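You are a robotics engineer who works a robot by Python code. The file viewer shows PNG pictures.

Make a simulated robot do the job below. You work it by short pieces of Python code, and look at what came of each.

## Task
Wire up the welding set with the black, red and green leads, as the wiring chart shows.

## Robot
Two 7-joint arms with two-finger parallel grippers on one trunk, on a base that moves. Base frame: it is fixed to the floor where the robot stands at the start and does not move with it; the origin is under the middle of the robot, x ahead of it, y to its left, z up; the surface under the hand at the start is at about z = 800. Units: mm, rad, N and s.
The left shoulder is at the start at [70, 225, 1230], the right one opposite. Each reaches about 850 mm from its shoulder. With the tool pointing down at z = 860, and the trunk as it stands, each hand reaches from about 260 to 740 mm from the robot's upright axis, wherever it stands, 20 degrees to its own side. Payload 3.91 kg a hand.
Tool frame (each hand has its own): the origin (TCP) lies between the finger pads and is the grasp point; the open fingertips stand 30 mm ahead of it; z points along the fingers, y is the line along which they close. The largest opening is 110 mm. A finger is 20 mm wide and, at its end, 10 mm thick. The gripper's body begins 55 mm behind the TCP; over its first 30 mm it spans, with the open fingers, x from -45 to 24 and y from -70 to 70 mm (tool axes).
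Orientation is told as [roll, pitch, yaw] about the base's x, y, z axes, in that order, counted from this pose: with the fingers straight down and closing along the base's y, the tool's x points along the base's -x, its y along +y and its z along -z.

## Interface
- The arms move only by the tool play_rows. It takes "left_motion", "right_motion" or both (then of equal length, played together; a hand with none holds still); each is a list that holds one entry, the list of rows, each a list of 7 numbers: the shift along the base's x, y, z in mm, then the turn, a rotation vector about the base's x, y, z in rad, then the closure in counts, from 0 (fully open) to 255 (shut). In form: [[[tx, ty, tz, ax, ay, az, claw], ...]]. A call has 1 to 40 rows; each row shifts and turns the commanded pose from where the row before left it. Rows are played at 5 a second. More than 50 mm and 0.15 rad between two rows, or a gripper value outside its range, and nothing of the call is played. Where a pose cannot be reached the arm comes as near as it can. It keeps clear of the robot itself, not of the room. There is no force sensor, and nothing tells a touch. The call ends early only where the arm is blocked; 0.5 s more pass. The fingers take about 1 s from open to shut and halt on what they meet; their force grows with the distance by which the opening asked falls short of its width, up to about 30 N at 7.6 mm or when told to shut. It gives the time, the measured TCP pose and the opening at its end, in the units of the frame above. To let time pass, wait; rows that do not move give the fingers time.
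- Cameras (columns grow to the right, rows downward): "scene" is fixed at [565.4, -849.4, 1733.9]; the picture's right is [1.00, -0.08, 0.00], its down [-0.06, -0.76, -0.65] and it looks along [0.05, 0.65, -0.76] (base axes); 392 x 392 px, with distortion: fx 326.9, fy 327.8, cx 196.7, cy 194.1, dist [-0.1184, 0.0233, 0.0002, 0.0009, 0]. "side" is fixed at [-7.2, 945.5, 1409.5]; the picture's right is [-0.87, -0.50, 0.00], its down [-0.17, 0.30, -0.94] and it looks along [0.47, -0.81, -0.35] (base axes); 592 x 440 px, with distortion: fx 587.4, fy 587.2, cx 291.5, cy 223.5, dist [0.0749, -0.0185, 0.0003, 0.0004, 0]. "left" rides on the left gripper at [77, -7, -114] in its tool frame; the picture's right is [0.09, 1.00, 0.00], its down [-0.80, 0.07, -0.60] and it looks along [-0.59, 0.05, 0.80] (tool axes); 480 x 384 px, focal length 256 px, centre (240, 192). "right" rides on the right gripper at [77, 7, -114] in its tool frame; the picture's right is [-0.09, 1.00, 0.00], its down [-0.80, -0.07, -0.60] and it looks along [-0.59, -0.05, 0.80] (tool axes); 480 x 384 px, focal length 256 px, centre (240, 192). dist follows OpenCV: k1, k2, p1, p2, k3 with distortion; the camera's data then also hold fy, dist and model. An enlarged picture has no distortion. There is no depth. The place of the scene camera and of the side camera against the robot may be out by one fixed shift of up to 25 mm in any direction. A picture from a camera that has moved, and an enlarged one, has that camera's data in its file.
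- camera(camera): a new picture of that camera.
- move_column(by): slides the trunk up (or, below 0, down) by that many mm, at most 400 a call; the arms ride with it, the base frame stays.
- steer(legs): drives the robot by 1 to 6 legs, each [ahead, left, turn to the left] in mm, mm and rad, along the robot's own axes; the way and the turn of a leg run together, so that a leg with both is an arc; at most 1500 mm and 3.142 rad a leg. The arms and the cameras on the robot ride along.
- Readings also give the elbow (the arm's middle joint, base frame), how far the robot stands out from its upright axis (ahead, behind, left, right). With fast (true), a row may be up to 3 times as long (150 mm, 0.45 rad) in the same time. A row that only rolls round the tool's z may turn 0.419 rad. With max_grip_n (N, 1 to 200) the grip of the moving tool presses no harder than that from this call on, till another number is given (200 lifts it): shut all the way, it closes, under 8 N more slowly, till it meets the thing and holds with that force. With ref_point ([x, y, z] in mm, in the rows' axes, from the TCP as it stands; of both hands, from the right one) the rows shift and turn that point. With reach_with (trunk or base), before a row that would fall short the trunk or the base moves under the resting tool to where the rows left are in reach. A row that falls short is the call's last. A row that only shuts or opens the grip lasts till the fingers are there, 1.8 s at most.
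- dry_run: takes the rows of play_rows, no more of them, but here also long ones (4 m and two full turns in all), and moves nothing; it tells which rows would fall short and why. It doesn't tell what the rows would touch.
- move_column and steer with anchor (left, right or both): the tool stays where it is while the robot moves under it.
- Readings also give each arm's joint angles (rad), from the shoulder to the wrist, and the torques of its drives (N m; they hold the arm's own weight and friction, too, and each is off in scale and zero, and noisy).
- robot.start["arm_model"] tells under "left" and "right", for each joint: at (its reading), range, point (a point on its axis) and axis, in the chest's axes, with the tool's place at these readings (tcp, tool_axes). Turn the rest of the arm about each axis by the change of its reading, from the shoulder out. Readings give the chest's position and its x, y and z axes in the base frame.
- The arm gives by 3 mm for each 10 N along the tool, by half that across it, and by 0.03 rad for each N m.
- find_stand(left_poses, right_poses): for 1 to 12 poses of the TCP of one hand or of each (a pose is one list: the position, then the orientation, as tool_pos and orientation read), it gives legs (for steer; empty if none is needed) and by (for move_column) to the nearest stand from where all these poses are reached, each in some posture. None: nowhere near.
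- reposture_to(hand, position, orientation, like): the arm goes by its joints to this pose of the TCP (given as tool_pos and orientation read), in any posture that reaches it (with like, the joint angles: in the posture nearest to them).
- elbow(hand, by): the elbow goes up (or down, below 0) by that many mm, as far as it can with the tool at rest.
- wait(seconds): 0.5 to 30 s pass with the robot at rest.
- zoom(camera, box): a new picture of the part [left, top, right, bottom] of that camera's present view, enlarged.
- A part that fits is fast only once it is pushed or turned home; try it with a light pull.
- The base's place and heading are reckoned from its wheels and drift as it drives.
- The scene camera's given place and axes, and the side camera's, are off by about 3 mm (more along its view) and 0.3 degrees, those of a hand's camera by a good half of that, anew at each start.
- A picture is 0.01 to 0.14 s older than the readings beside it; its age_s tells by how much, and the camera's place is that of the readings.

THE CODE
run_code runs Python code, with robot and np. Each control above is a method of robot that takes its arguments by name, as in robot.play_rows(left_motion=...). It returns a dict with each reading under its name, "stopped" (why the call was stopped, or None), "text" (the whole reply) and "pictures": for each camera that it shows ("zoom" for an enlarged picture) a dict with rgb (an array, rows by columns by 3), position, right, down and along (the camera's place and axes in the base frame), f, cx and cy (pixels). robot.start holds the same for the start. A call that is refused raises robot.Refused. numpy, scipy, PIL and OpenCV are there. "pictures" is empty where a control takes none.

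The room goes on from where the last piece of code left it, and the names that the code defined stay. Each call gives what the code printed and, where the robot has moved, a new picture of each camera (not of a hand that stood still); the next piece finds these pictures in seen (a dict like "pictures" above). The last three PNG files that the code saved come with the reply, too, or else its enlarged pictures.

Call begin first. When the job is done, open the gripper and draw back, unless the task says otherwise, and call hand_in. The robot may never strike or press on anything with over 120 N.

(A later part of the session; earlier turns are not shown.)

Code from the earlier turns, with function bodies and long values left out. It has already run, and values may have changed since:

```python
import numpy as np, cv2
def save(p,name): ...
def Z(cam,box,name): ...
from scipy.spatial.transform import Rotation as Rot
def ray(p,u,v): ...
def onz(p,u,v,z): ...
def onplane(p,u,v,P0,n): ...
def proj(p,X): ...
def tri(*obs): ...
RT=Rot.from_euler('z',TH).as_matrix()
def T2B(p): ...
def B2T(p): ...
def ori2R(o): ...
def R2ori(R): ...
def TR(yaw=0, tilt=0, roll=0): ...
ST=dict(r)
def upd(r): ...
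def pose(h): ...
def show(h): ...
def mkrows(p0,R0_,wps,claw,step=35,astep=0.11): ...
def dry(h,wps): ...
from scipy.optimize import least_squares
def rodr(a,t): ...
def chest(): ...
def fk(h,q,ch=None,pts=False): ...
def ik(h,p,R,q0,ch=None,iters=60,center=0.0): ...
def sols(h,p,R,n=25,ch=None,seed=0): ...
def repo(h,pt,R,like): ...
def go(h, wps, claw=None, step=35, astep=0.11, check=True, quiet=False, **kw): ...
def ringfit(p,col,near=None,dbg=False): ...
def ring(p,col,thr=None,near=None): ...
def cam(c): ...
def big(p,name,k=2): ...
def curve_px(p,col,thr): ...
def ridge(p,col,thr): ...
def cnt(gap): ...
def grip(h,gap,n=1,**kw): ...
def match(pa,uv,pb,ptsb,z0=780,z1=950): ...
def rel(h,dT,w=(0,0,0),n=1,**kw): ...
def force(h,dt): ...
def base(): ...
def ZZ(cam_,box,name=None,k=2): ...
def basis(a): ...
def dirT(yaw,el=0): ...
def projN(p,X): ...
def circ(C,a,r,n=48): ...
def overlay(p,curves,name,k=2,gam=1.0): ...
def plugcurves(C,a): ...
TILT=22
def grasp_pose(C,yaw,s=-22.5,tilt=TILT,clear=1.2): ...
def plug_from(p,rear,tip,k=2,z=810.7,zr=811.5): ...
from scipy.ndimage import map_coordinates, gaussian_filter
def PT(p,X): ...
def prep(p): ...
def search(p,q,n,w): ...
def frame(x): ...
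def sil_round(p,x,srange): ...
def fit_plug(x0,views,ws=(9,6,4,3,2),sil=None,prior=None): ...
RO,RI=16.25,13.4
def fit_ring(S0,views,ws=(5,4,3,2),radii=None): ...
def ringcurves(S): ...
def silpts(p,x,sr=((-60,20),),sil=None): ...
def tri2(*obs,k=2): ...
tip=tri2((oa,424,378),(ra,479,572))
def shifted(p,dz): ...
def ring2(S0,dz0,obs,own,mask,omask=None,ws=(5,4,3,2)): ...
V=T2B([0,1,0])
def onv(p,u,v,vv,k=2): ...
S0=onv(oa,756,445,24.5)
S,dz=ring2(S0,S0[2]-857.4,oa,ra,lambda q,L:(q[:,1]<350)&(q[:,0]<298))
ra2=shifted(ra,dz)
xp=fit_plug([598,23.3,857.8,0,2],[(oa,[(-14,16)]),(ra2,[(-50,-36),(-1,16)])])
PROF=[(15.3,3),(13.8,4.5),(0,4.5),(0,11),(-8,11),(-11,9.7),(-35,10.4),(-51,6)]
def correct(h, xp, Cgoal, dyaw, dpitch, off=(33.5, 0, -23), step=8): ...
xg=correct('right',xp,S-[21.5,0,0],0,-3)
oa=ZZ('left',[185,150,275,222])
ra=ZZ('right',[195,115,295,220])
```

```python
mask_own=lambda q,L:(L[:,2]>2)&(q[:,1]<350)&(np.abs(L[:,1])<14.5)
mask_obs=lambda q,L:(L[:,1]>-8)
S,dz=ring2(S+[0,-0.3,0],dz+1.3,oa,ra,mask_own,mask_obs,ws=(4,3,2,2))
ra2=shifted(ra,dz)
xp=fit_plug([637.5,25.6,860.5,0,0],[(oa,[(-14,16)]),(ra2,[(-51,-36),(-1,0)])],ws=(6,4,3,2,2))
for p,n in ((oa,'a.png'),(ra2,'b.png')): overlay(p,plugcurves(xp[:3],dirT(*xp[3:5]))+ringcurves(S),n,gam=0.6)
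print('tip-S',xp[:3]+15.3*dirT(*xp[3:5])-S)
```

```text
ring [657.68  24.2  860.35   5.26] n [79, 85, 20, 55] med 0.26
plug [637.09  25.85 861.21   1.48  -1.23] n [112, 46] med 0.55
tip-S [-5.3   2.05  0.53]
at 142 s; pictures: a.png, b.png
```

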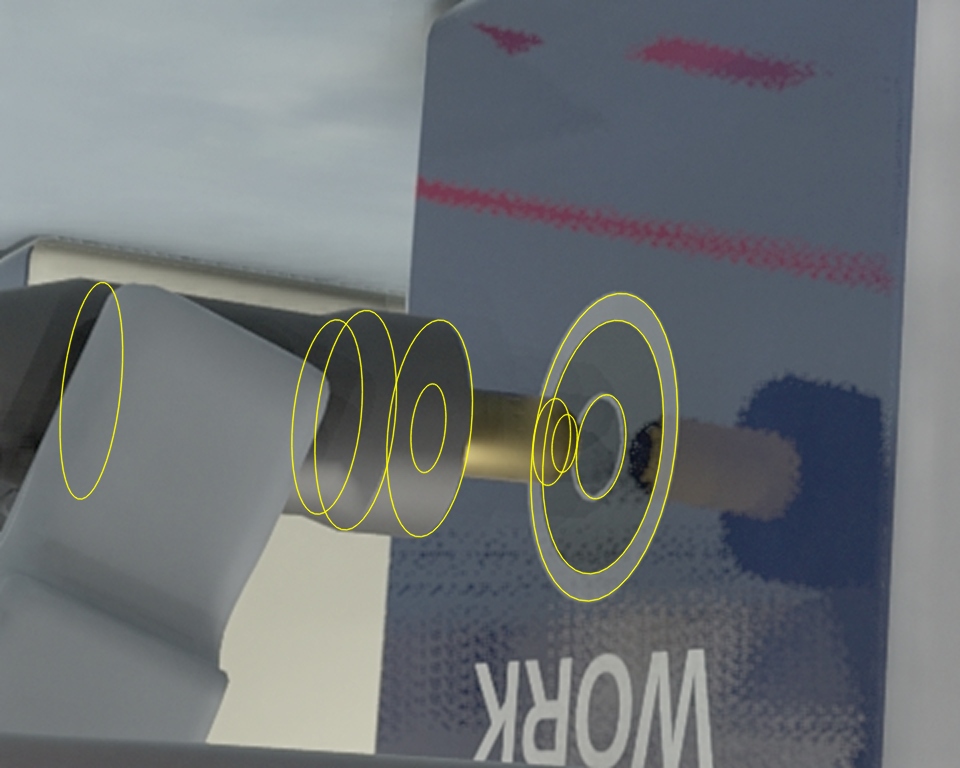

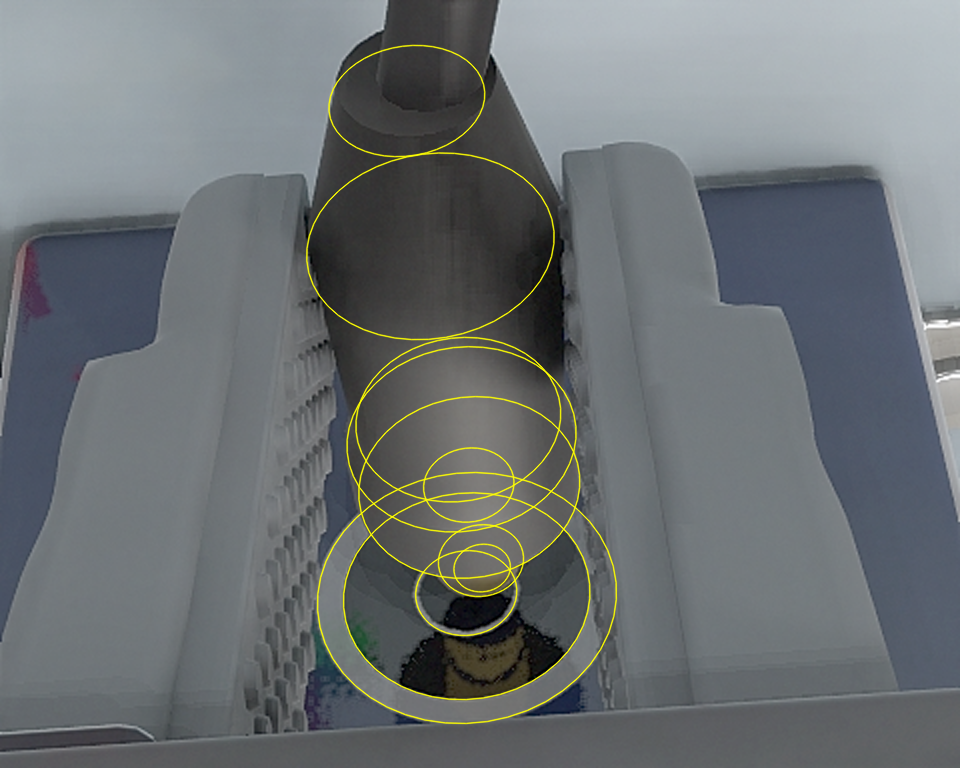

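```python
rel('right',[3,-1.6,-0.2],n=2); upd(robot.wait(seconds=0.5)); show('right')
oa=ZZ('left',[195,158,275,222]); ra=ZZ('right',[205,160,285,224])
overlay(oa,[],'a.png',gam=0.6); overlay(ra,[],'b.png',gam=0.55)
print(ST['right_joint torques'])
```

```text
right T [601.83  24.78 884.4 ] rpy [ -0.17 -19.19   0.17] gap 20.0 q [ 1.13  0.15 -1.03  0.79 -1.16 -0.76  1.82] elb [ 270. -153. 1135.]
[20.58, -0.32, 4.0, 5.5, 0.63, -0.2, 0.13]
at 144 s; pictures: scene, right, side, a.png, b.png
```

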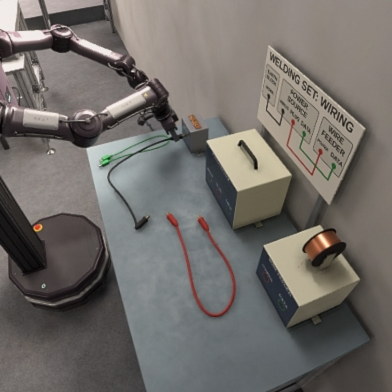

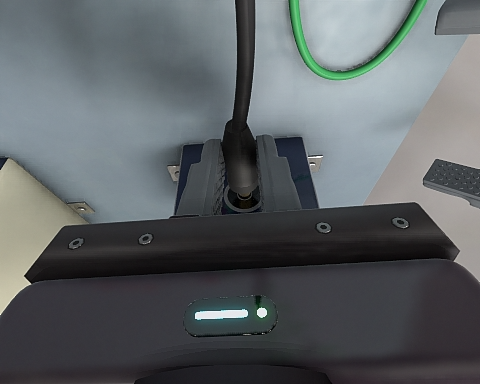

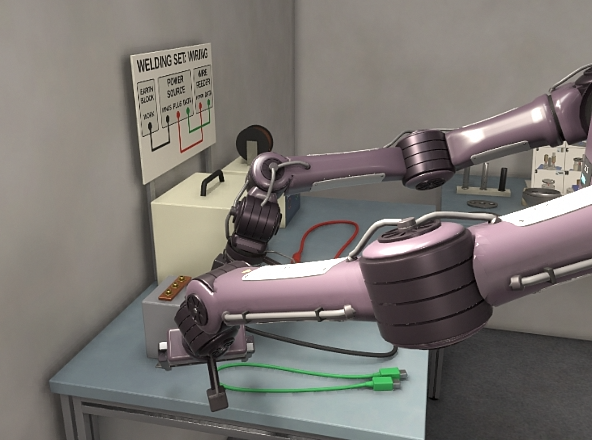

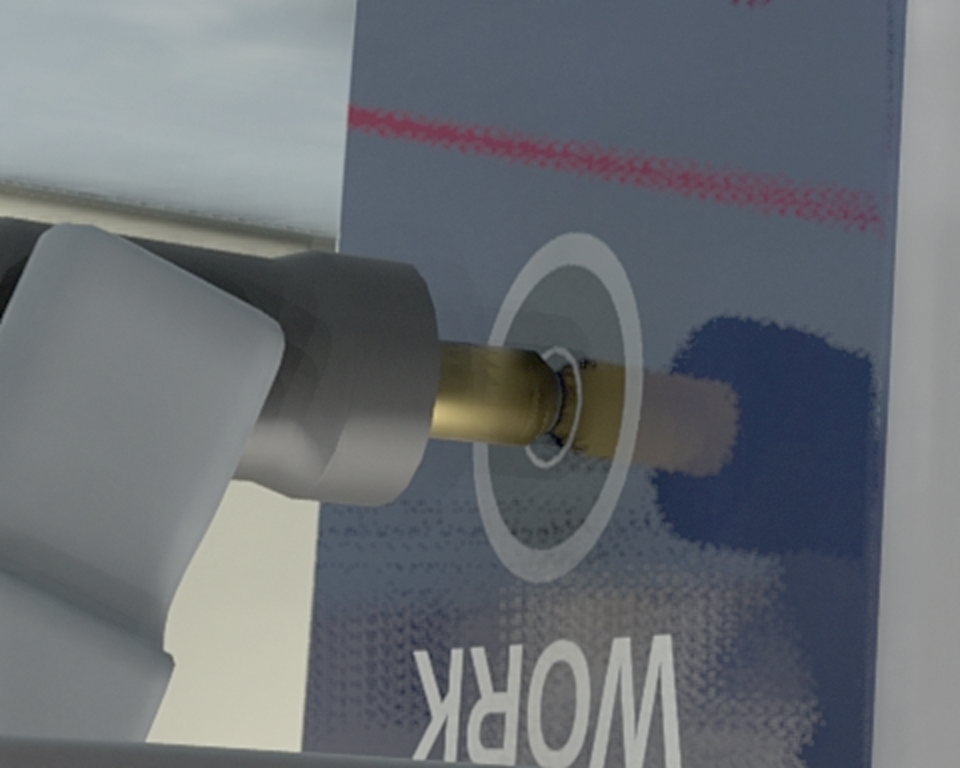

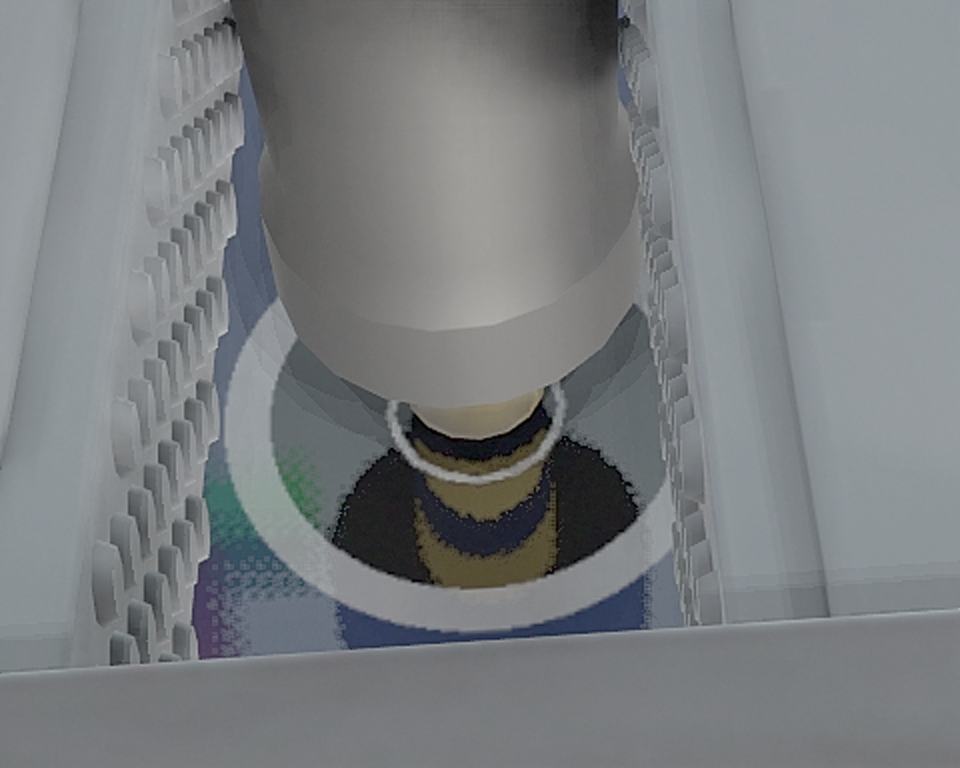

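```python
def tq(h): return np.array(ST[h+'_joint torques'])
t0=tq('right')
for d in ([0,0,0.5],[4,0,0],[4,0,0],[4,0,0]):
    rel('right',d,n=2); print(B2T(ST['right_tool_pos']),force('right',tq('right')-t0))
oa=ZZ('left',[195,158,275,222]); overlay(oa,[],'a.png',gam=0.6)
```

```text
[601.8   24.69 884.4 ] [ 1.62  0.56 -0.81]
[605.51  23.48 884.8 ] [ 1.92  0.6  -0.35]
[608.84  25.21 885.3 ] [ 5.8   0.79 -1.73]
[612.97  24.71 885.1 ] [6.67 1.79 0.66]
at 146 s; pictures: scene, right, side, a.png
```

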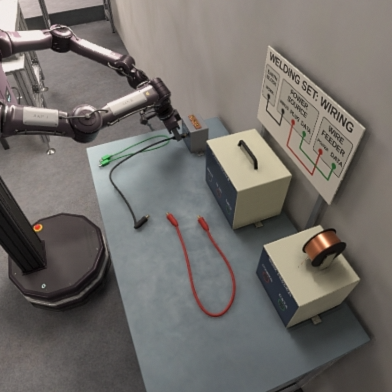

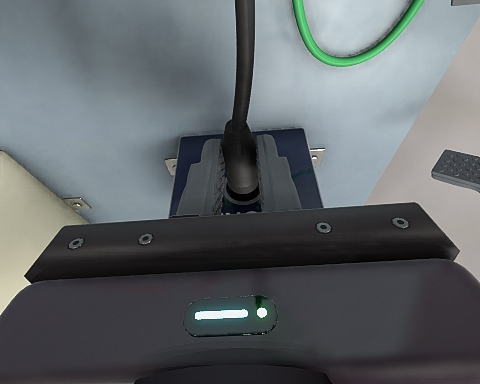

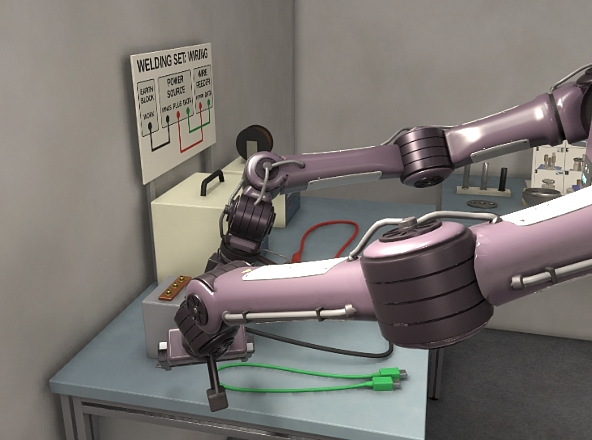

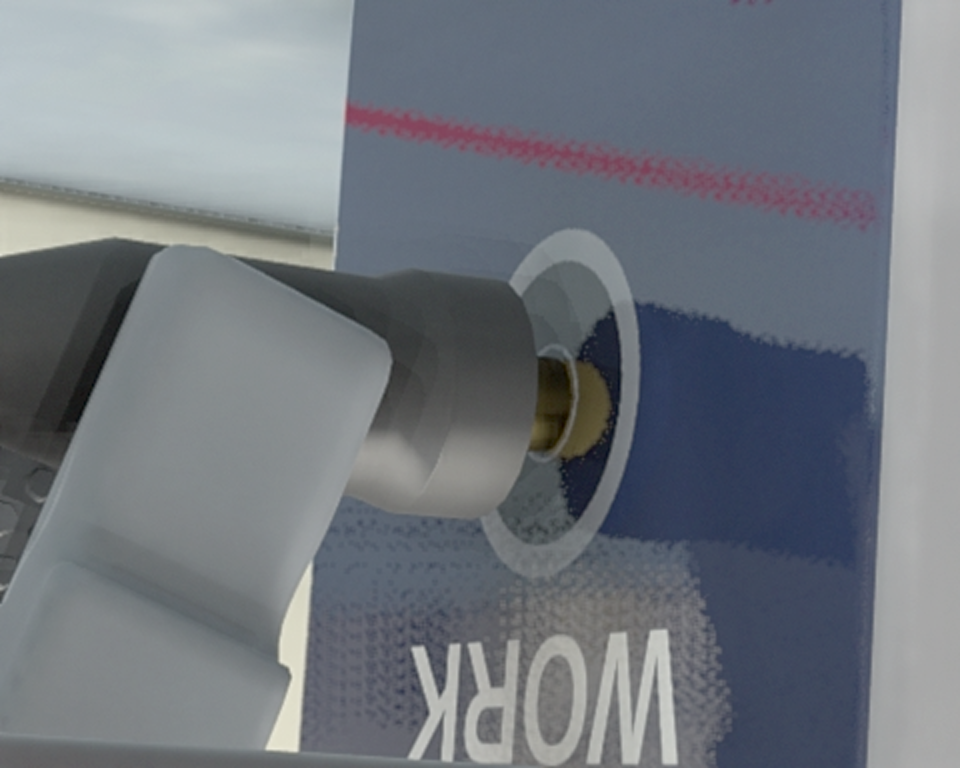

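```python
for d in ([3,0,0],[3,0,0],[2,0,0],[2,0,0],[2,0,0]):
    rel('right',d,n=2); f=force('right',tq('right')-t0); print(B2T(ST['right_tool_pos']),f)
    if f[0]>26: break
oa=ZZ('left',[195,158,275,222]); overlay(oa,[],'a.png',gam=0.6)
ra=ZZ('right',[195,115,295,220]); overlay(ra,[],'b.png',gam=0.55)
```

```text
[613.65  24.93 885.7 ] [13.19  1.2  -1.81]
[615.44  24.61 885.4 ] [18.18  0.81 -0.69]
[614.94  26.11 885.4 ] [21.04  1.54 -1.5 ]
[616.53  25.12 885.9 ] [26.85  1.86 -2.91]
at 149 s; pictures: scene, right, side, a.png, b.png
```

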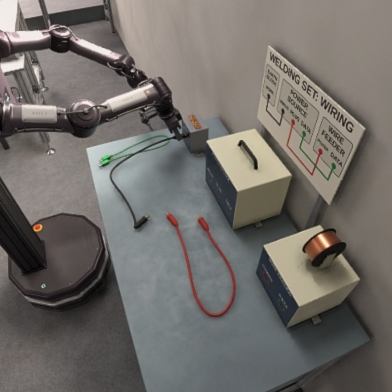

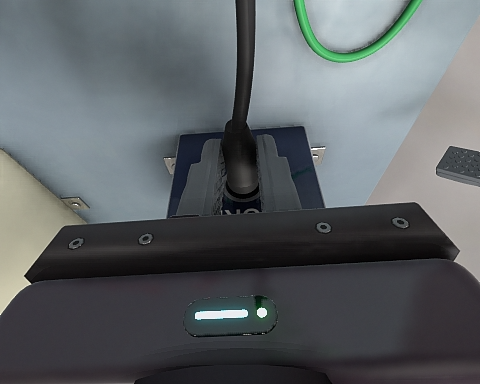

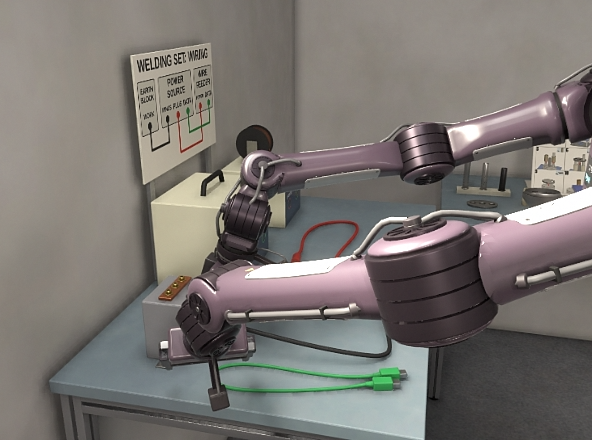

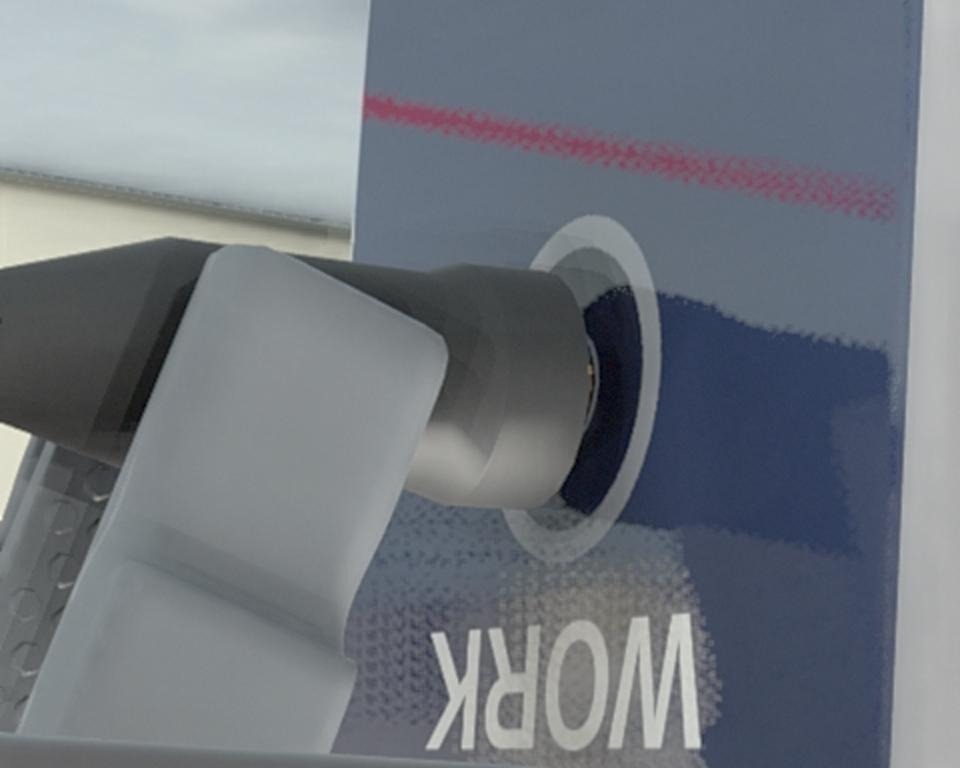

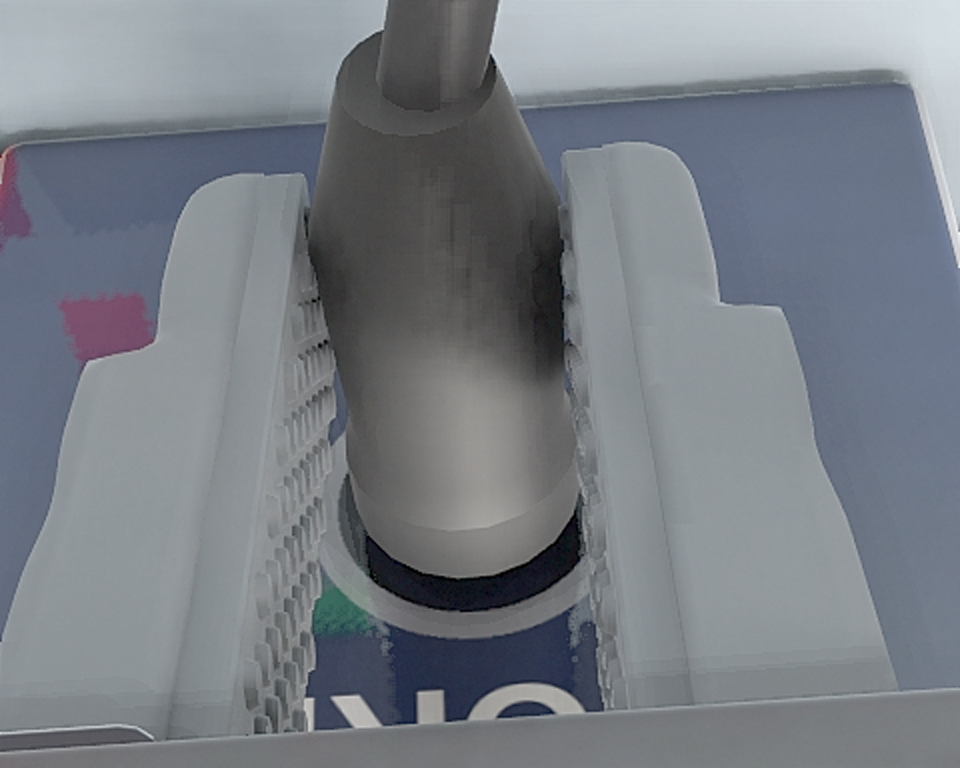

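```python
def obs_fit(oa,uvS,vS,uvC,pitch0=0,yaw=0,srange=((-14,0),(-51,-36)),omask=lambda q,L:(L[:,1]>-6)|(np.abs(L[:,2])>13.5),name='a.png',sil=None,curves=None):
    S0=onv(oa,*uvS,vS); t=np.linspace(0,2*np.pi,120,endpoint=False); x=S0[[0,2]]
    mk=lambda x:np.array([x[0],vS,x[1]])
    for w in (3,2,2):
        D=[]
        for r in (RO,RI):
            L=np.stack([0*t,r*np.cos(t),r*np.sin(t)],1); q=PT(oa,mk(x)+L)
            tg=np.roll(q,-1,0)-np.roll(q,1,0); n=np.stack([tg[:,1],-tg[:,0]],1); n/=np.linalg.norm(n,axis=1)[:,None]
            e,ok=search(oa,q,n,w); ok&=omask(q,L); D.append((L[ok],n[ok],e[ok]))
        x=least_squares(lambda x:np.concatenate([np.sum((PT(oa,mk(x)+L)-e)*N,1) for L,N,e in D]),x,loss='soft_l1',f_scale=0.5).x
    S=mk(x); C0=onv(oa,*uvC,vS)
    xp=fit_plug([*C0,yaw,pitch0],[(oa,srange)],ws=(6,4,3,2,2),prior=np.array([0,50,0,50,0]),sil=sil)
    print('S',S,'C-S',xp[:3]-S,'pitch',xp[4].round(2))
    overlay(oa,(curves or plugcurves)(xp[:3],dirT(*xp[3:5]))+ringcurves(S),name,gam=0.6); return S,xp
S,xp=obs_fit(oa,(578,388),24.2,(545,390),-2)
show('right')
```

```text
plug [654.95  24.2  860.13  -0.    -1.54] n [74] med 0.51
S [659.05  24.2  859.34] C-S [-4.09  0.    0.8 ] pitch -1.54
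right T [616.53  25.12 885.9 ] rpy [ -0.23 -18.11   0.23] gap 20.0 q [ 1.19  0.06 -1.02  0.58 -1.11 -0.72  1.71] elb [ 279. -127. 1151.]
at 149 s; pictures: a.png
```

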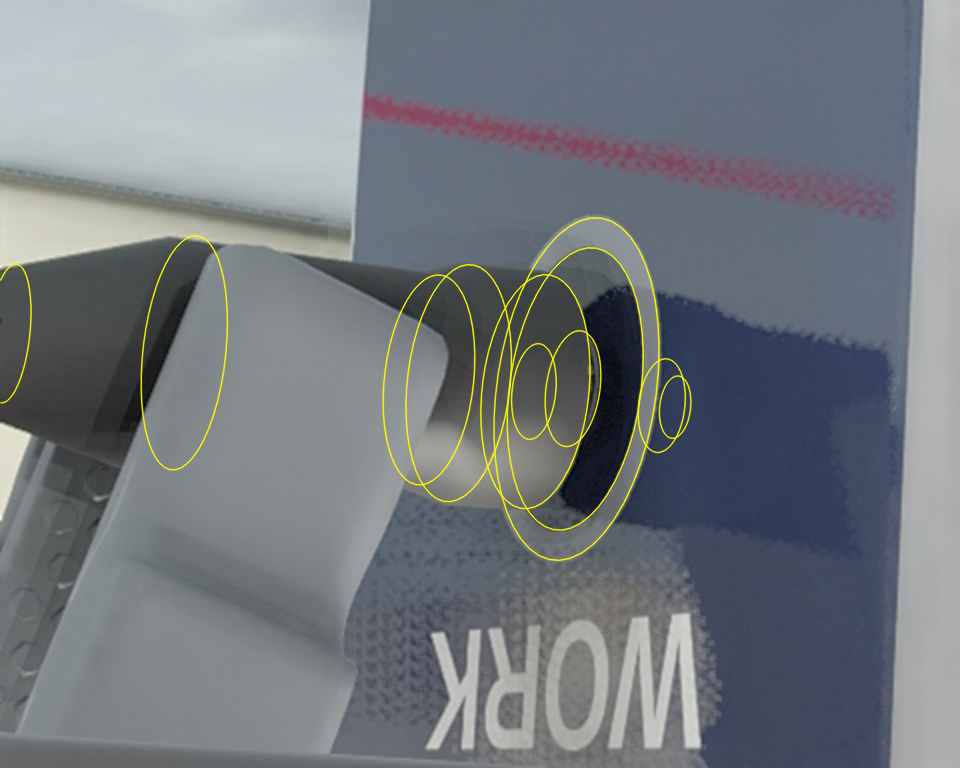

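```python
correct('right',xp,xp[:3]+[0,-0.3,-1.0],0,1.3); print(force('right',tq('right')-t0))
for d in ([2,0,0],[2,0,0],[2,0,0]):
    rel('right',d,n=2); f=force('right',tq('right')-t0); print(B2T(ST['right_tool_pos']),f)
    if f[0]>36: break
oa=ZZ('left',[195,158,275,222]); overlay(oa,[],'a.png',gam=0.6)
ra=ZZ('right',[195,115,295,220]); overlay(ra,[],'b.png',gam=0.55)
```

```text
right T [619.52  24.65 884.4 ] rpy [ -0.17 -19.82   0.29] gap 20.0 q [ 1.17  0.09 -1.03  0.64 -1.09 -0.73  1.72] elb [ 275. -134. 1145.]
[17.75  2.1  -2.28]
[619.52  24.65 884.5 ] [20.66  1.7  -2.37]
[619.67  24.81 884.6 ] [27.02  2.14 -3.43]
[619.86  24.76 884.5 ] [33.2   2.84 -4.67]
at 152 s; pictures: scene, right, side, a.png, b.png
```

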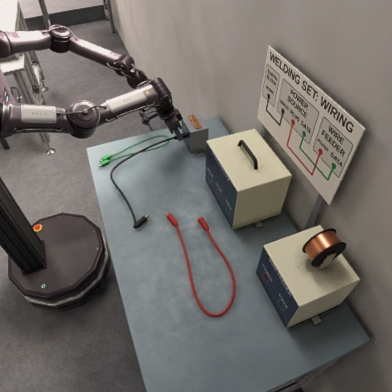

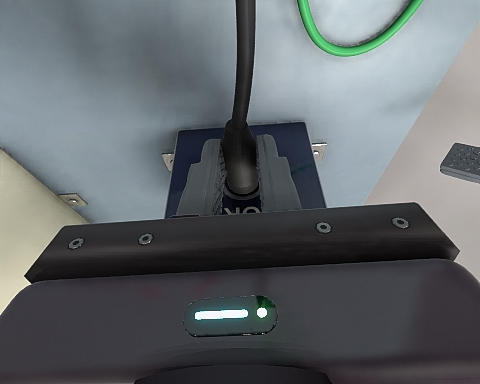

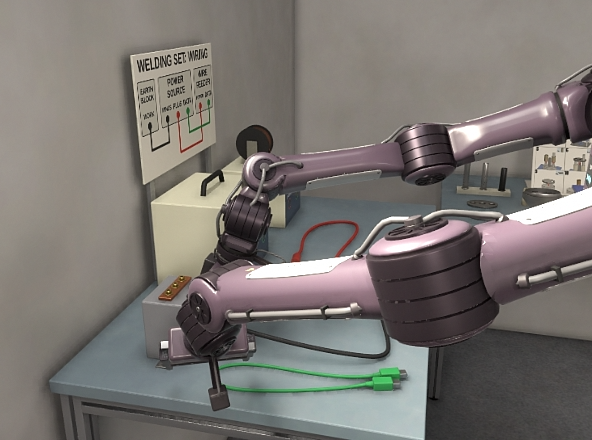

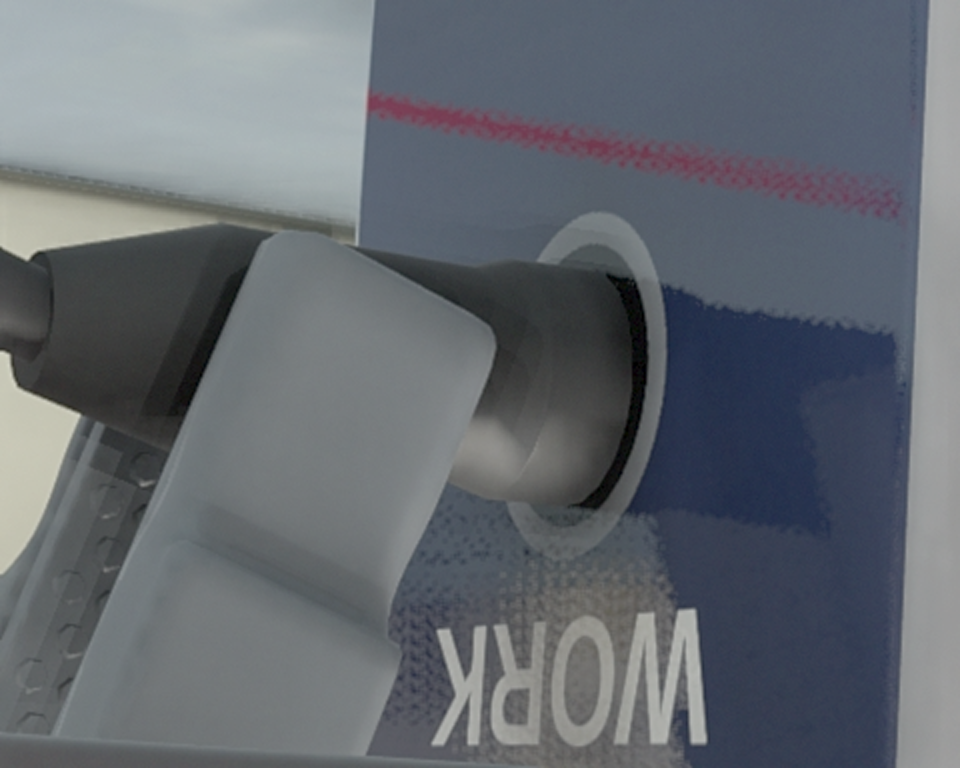

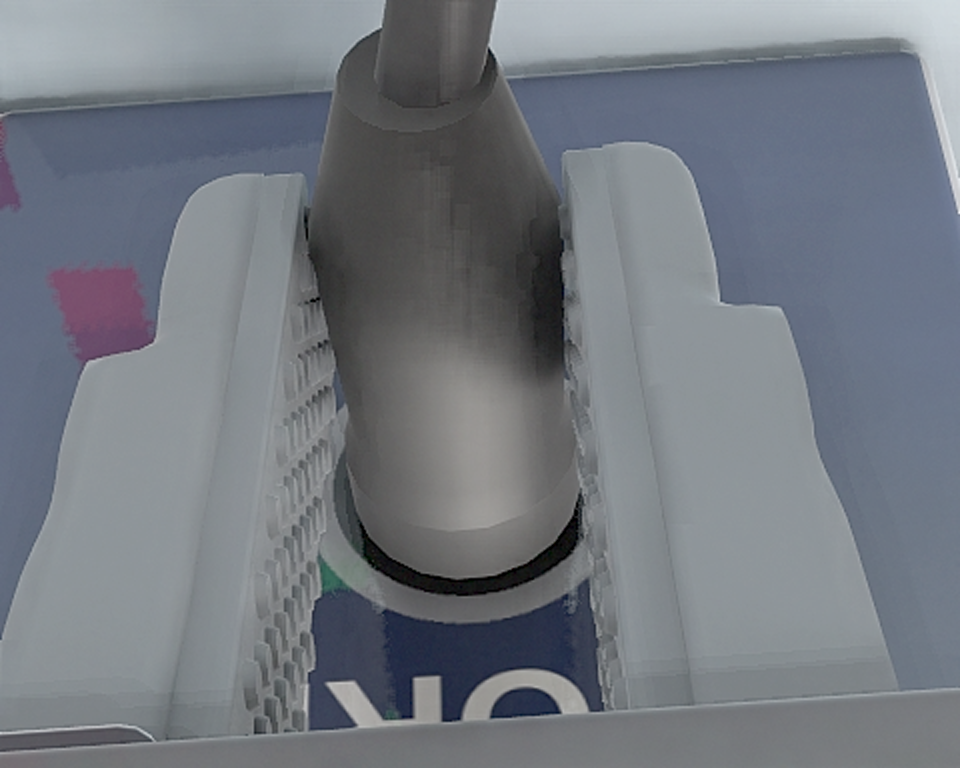

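```python
S,xp=obs_fit(oa,(584,384),24.2,(584,384),0,name='b.png')
for d in ([-6,0,0],[-4,0,0],[-2,0,0],[-1.5,0,0]):
    rel('right',d,n=2); f=force('right',tq('right')-t0); print(B2T(ST['right_tool_pos']),f)
    if f[0]<-4: break
oa=ZZ('left',[195,158,275,222]); overlay(oa,[],'a.png',gam=0.6)
```

```text
plug [659.7   24.2  860.4   -0.     0.39] n [63] med 0.53
S [658.47  24.2  860.24] C-S [1.23 0.   0.16] pitch 0.39
[619.79  24.88 884.1 ] [17.34  0.35 -1.84]
[619.62  25.35 883.1 ] [ 7.91  0.47 -1.53]
[619.4   25.31 882.9 ] [ 0.55 -0.71 -0.94]
[619.3   25.34 882.6 ] [-5.65 -0.45  0.2 ]
at 155 s; pictures: scene, left, side, b.png, a.png
```

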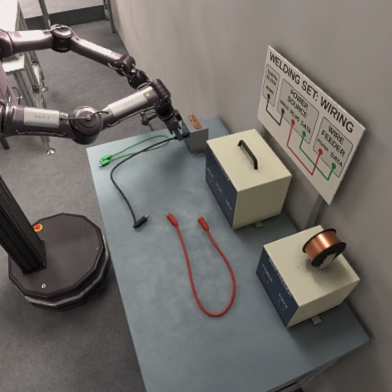

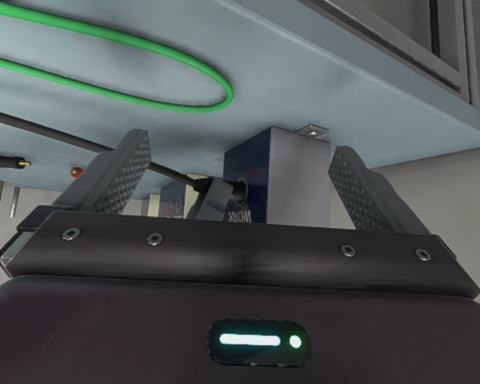

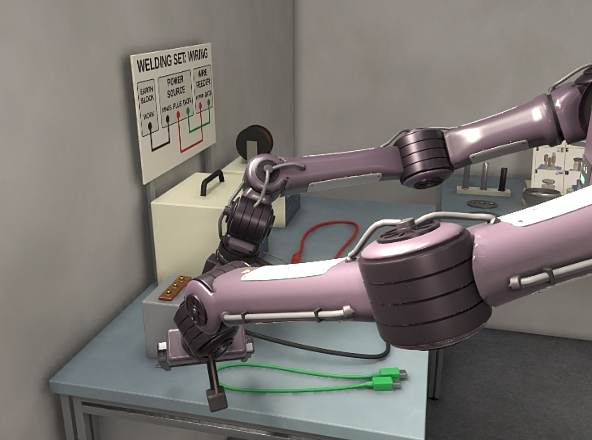

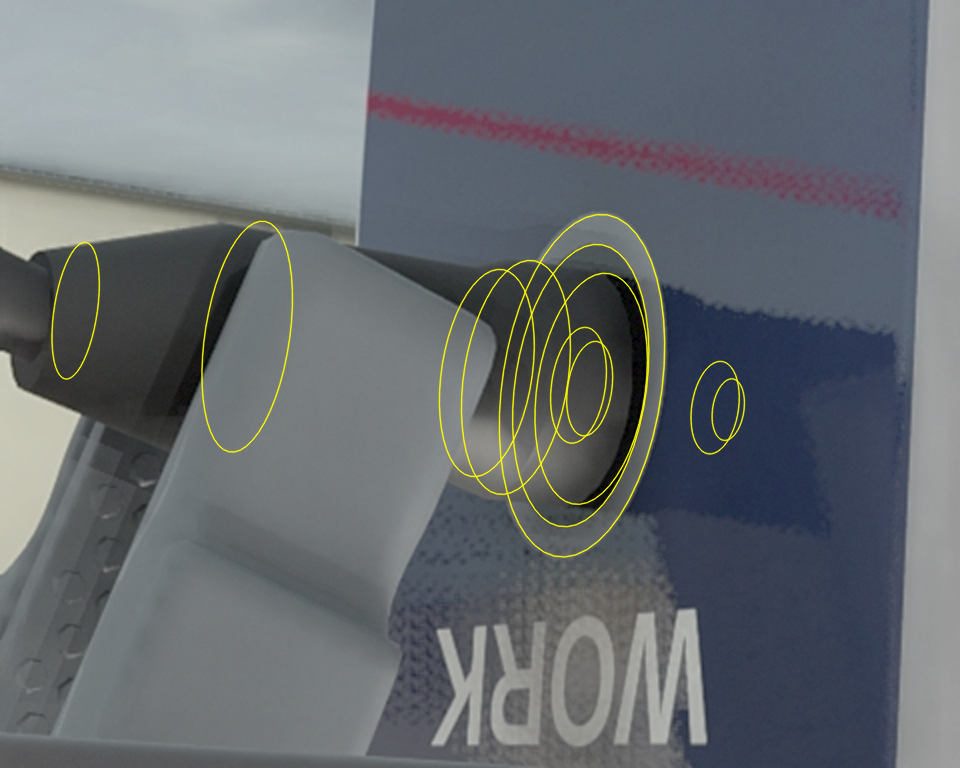

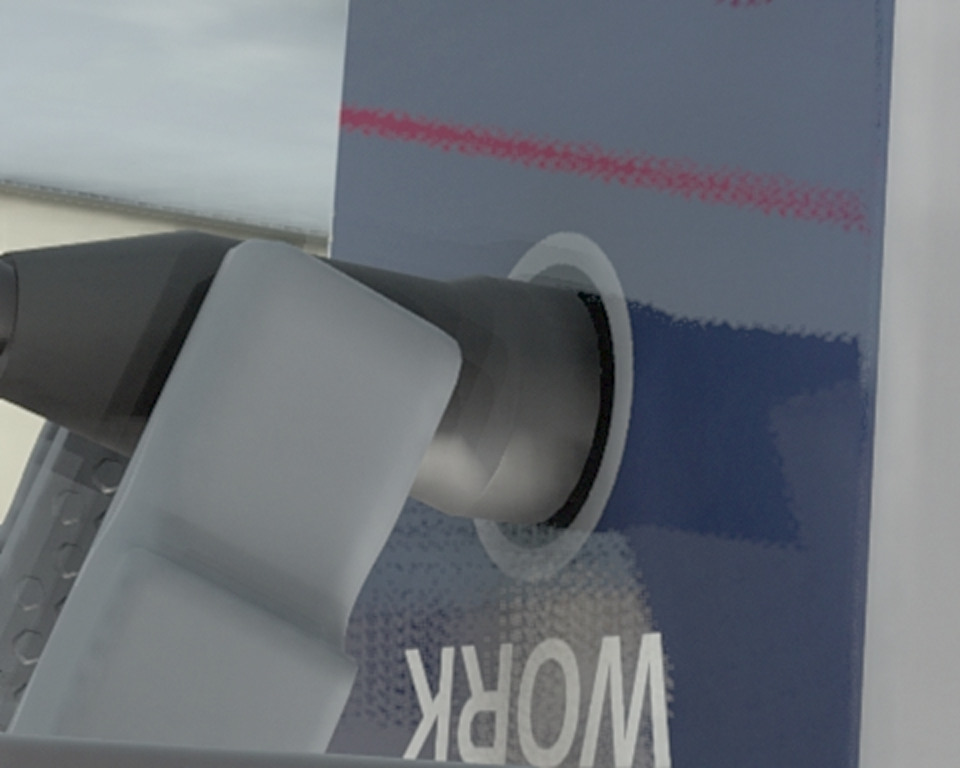

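```python
rel('right',[3,0,0],n=2); print(force('right',tq('right')-t0))
grip('right',42)
rel('right',[-25,0,50],n=4); rel('right',[-50,-20,50],n=3); show('right')
oa=ZZ('left',[180,150,275,222]); overlay(oa,[],'a.png',gam=0.6)
b=Z('scene',[80,110,260,330],'b.png')
```

```text
[2.07 0.24 2.04]
right gap 42.0
right T [542.92   4.79 983.1 ] rpy [ -0.   -20.28   0.23] gap 42.0 q [ 1.34  0.4  -1.26  1.31 -1.47 -0.53  2.37] elb [ 276. -225. 1197.]
at 160 s; pictures: scene, right, side, a.png, b.png
```

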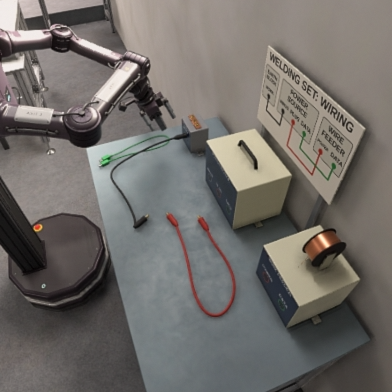

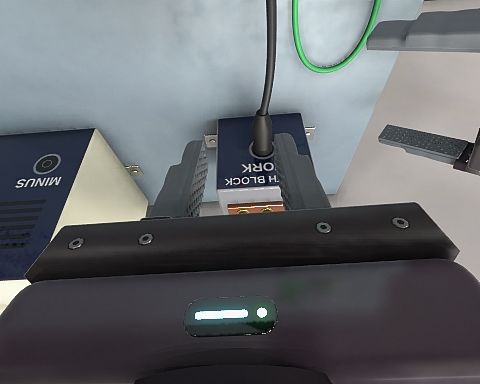

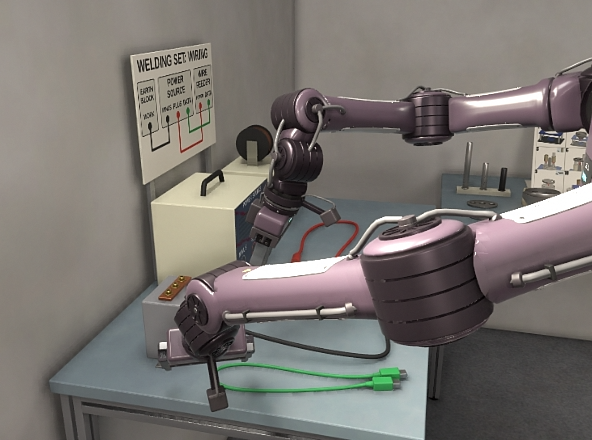

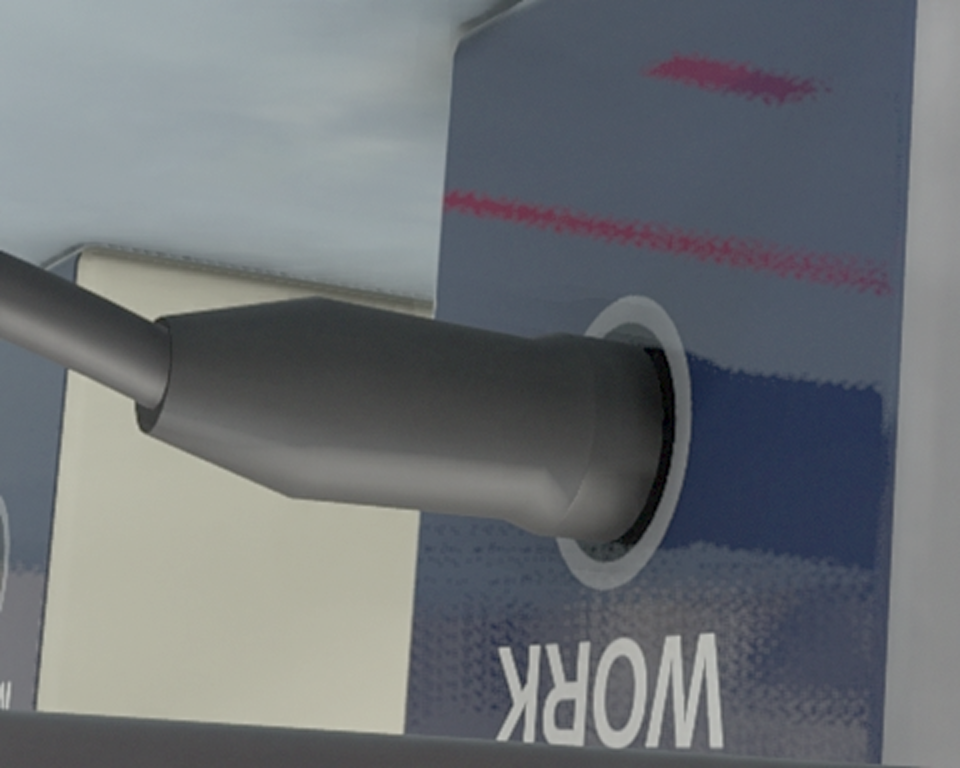

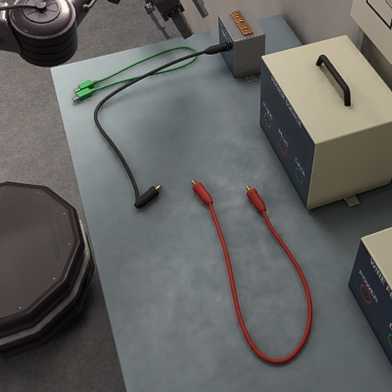

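```python
go('left',[([540,200,950],TR(-60,40)),([480,300,1050],TR(-45,30))],step=30)
go('right',[([450,-100,1000],TR(15,22))])
upd(robot.steer(legs=[[0,-230,0]])); upd(robot.move_column(by=60)); print(base())
go('right',[([305,-362,890],TR(25,TILT))],claw=cnt(36))
upd(robot.wait(seconds=0.5))
za=ZZ('right',[170,50,330,190],'a.png')
```

```text
left T [ 477.38  298.61 1051.7 ] rpy [ -0.11 -29.79 -45.21] gap 110.0 q [ 1.75  1.05 -1.65  1.84 -1.09  0.09  1.62] elb [ 160.  574. 1270.]
right T [448.91 -99.92 998.6 ] rpy [  0.17 -22.17  14.78] gap 42.0 q [ 1.64  0.96 -1.62  1.94 -1.27 -0.21  2.26] elb [ 186. -359. 1248.]
(array([ -75.9, -129.2]), 0.002, 1296.3)
right T [ 305.44 -360.3   889.2 ] rpy [ -0.11 -22.12  24.64] gap 36.1 q [ 1.26  1.3  -1.9   2.21 -0.67 -0.54  1.76] elb [  89. -641. 1259.]
at 171 s; pictures: scene, right, left, side, a.png
```

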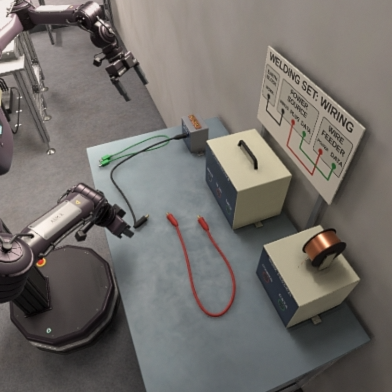

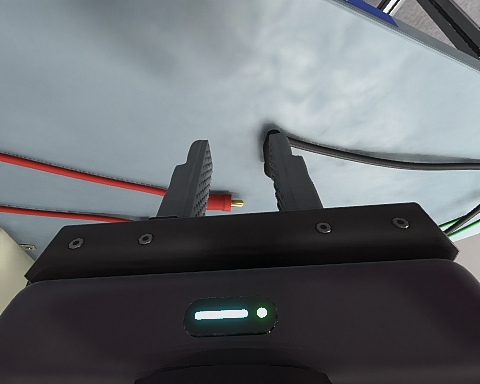

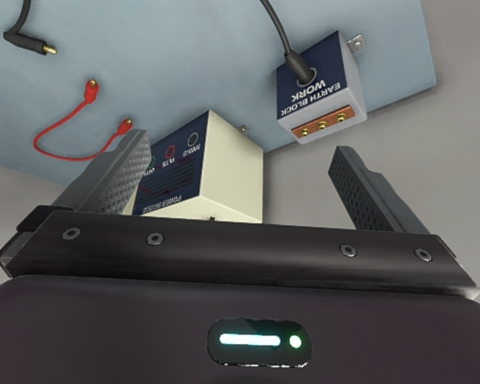

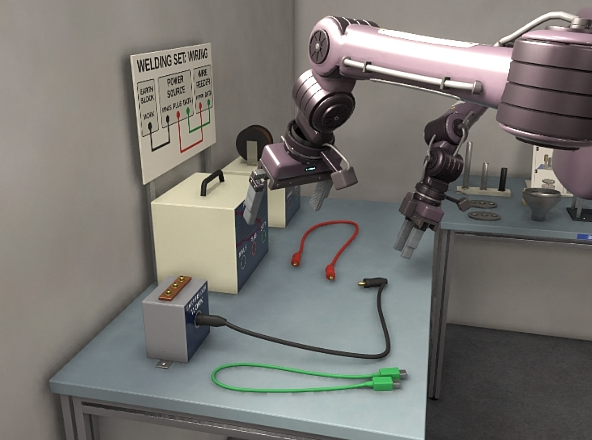

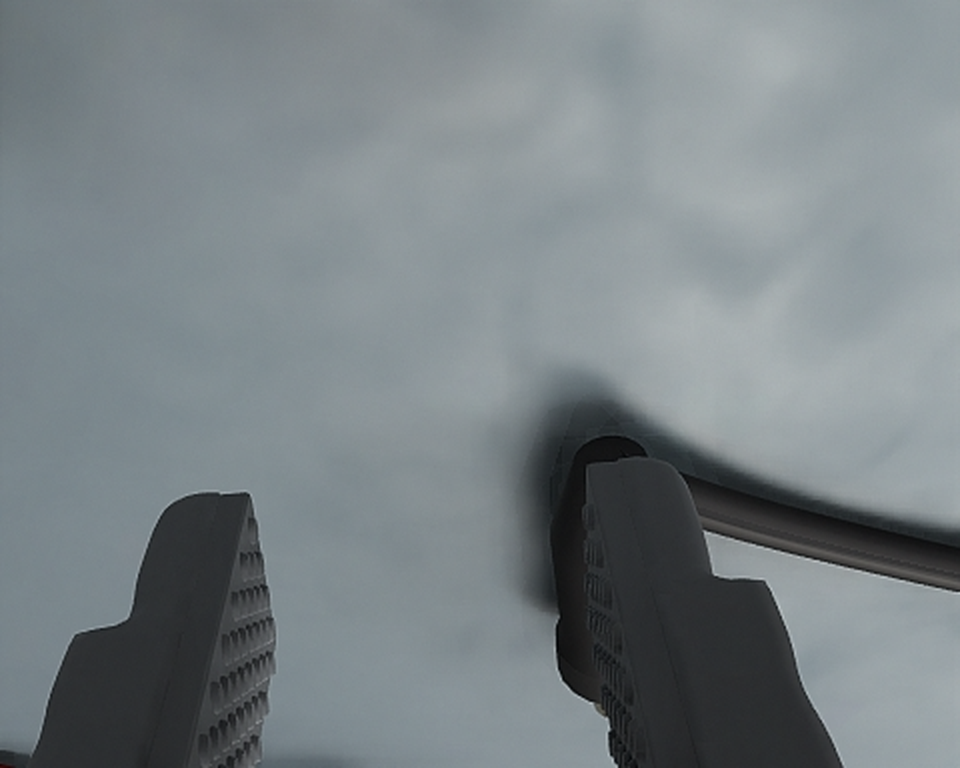

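```python
A=B2T(onz(za,610/2,455/2,811)); print(A)
Pq=A+dirT(28)*25; Pq[2]=880
go('right',[(Pq,TR(28,TILT))],claw=cnt(36))
upd(robot.wait(seconds=0.5))
za=ZZ('right',[170,50,330,190],'a.png')
```

```text
[ 337.11 -318.42  811.  ]
right T [ 359.09 -306.31  878.4 ] rpy [  0.   -21.89  28.02] gap 36.1 q [ 1.26  1.02 -1.83  2.02 -0.76 -0.51  1.85] elb [ 163. -602. 1234.]
at 173 s; pictures: scene, right, side, a.png
```

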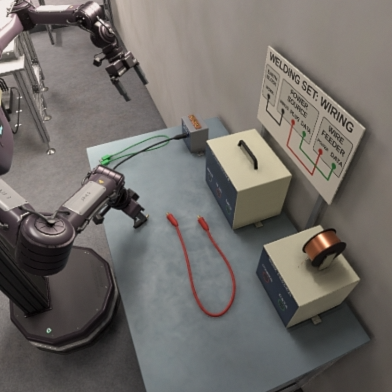

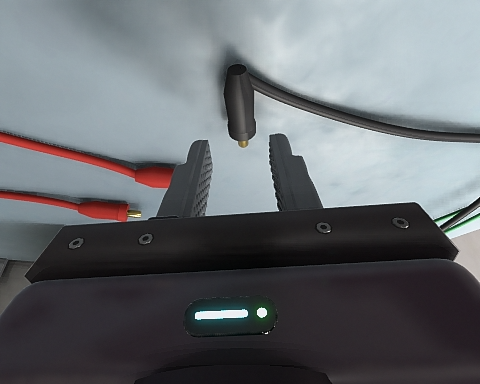

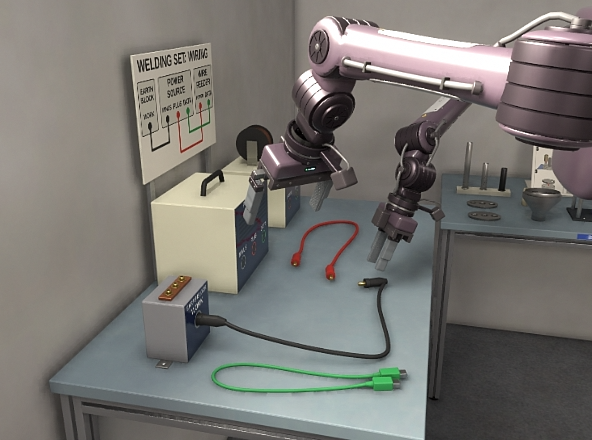

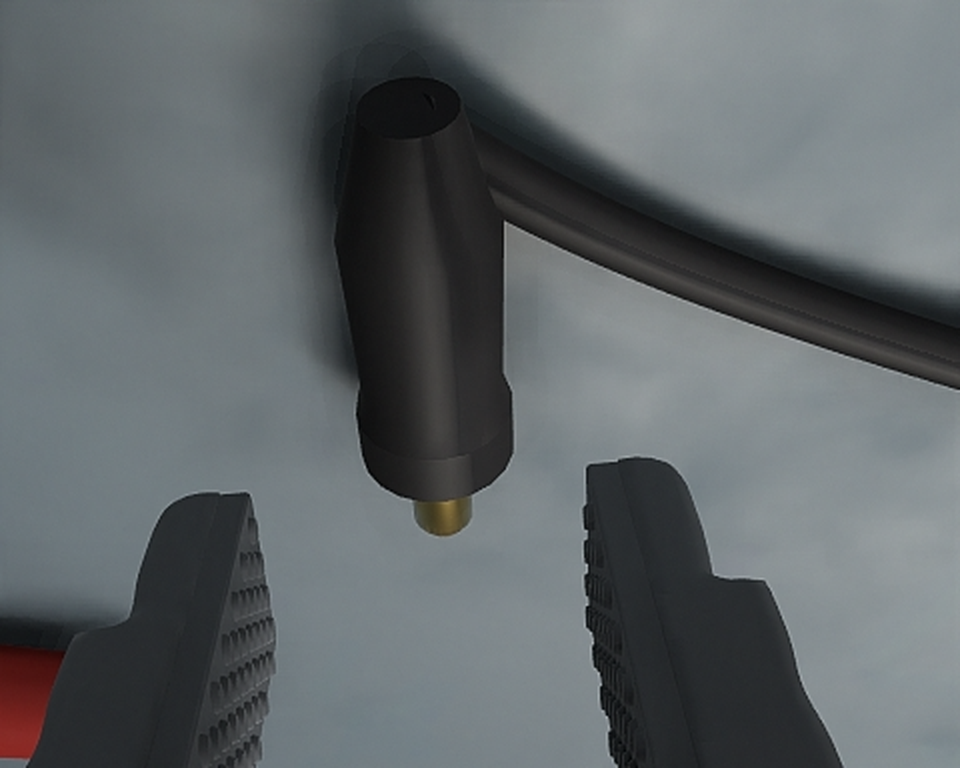

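```python
C3,y3=plug_from(za,(409,107),(444,517))
for uv in [(505,222),(600,262),(700,297),(800,332)]:
    X=B2T(onz(za,uv[0]/2,uv[1]/2,805))-C3; print(X@dirT(y3),X@dirT(y3+90))
zb=ZZ('side',[345,260,405,305],'b.png',1)
```

```text
len 67.2 C [ 384.68 -292.96  810.7 ] yaw 27.2
-30.507750729470406 10.546609669938677
-23.38387370018107 22.616810765792355
-16.55269825990192 36.06483261000431
-9.312765232176742 50.31754480553544
at 173 s; pictures: b.png
```

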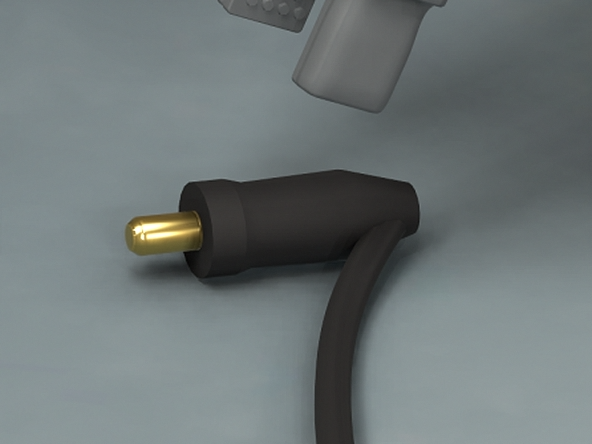

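```python
P,Rg=grasp_pose(C3,y3,s=-4); print(P)
go('right',[(P+[0,0,30],Rg),(P+[0,0,15],Rg)],claw=cnt(31),step=15)
upd(robot.wait(seconds=0.5))
e=P-B2T(pose('right')[0]); t0=tq('right')
rel('right',e,n=3); show('right'); print(force('right',tq('right')-t0))
zb=ZZ('side',[345,260,405,305],'b.png',1)
za=ZZ('right',[190,100,310,210]); overlay(za,[],'a.png',1,gam=0.6)
```

```text
[ 372.84 -299.05  833.76]
right T [ 373.08 -299.92  849.6 ] rpy [ -0.   -21.72  27.44] gap 30.8 q [ 1.22  0.94 -1.86  1.9  -0.68 -0.51  1.82] elb [ 176. -586. 1224.]
right T [ 373.29 -297.79  834.3 ] rpy [  0.   -21.83  27.44] gap 30.8 q [ 1.19  0.92 -1.87  1.87 -0.64 -0.51  1.79] elb [ 178. -582. 1215.]
[-0.62  0.07  0.68]
at 177 s; pictures: scene, right, side, b.png, a.png
```

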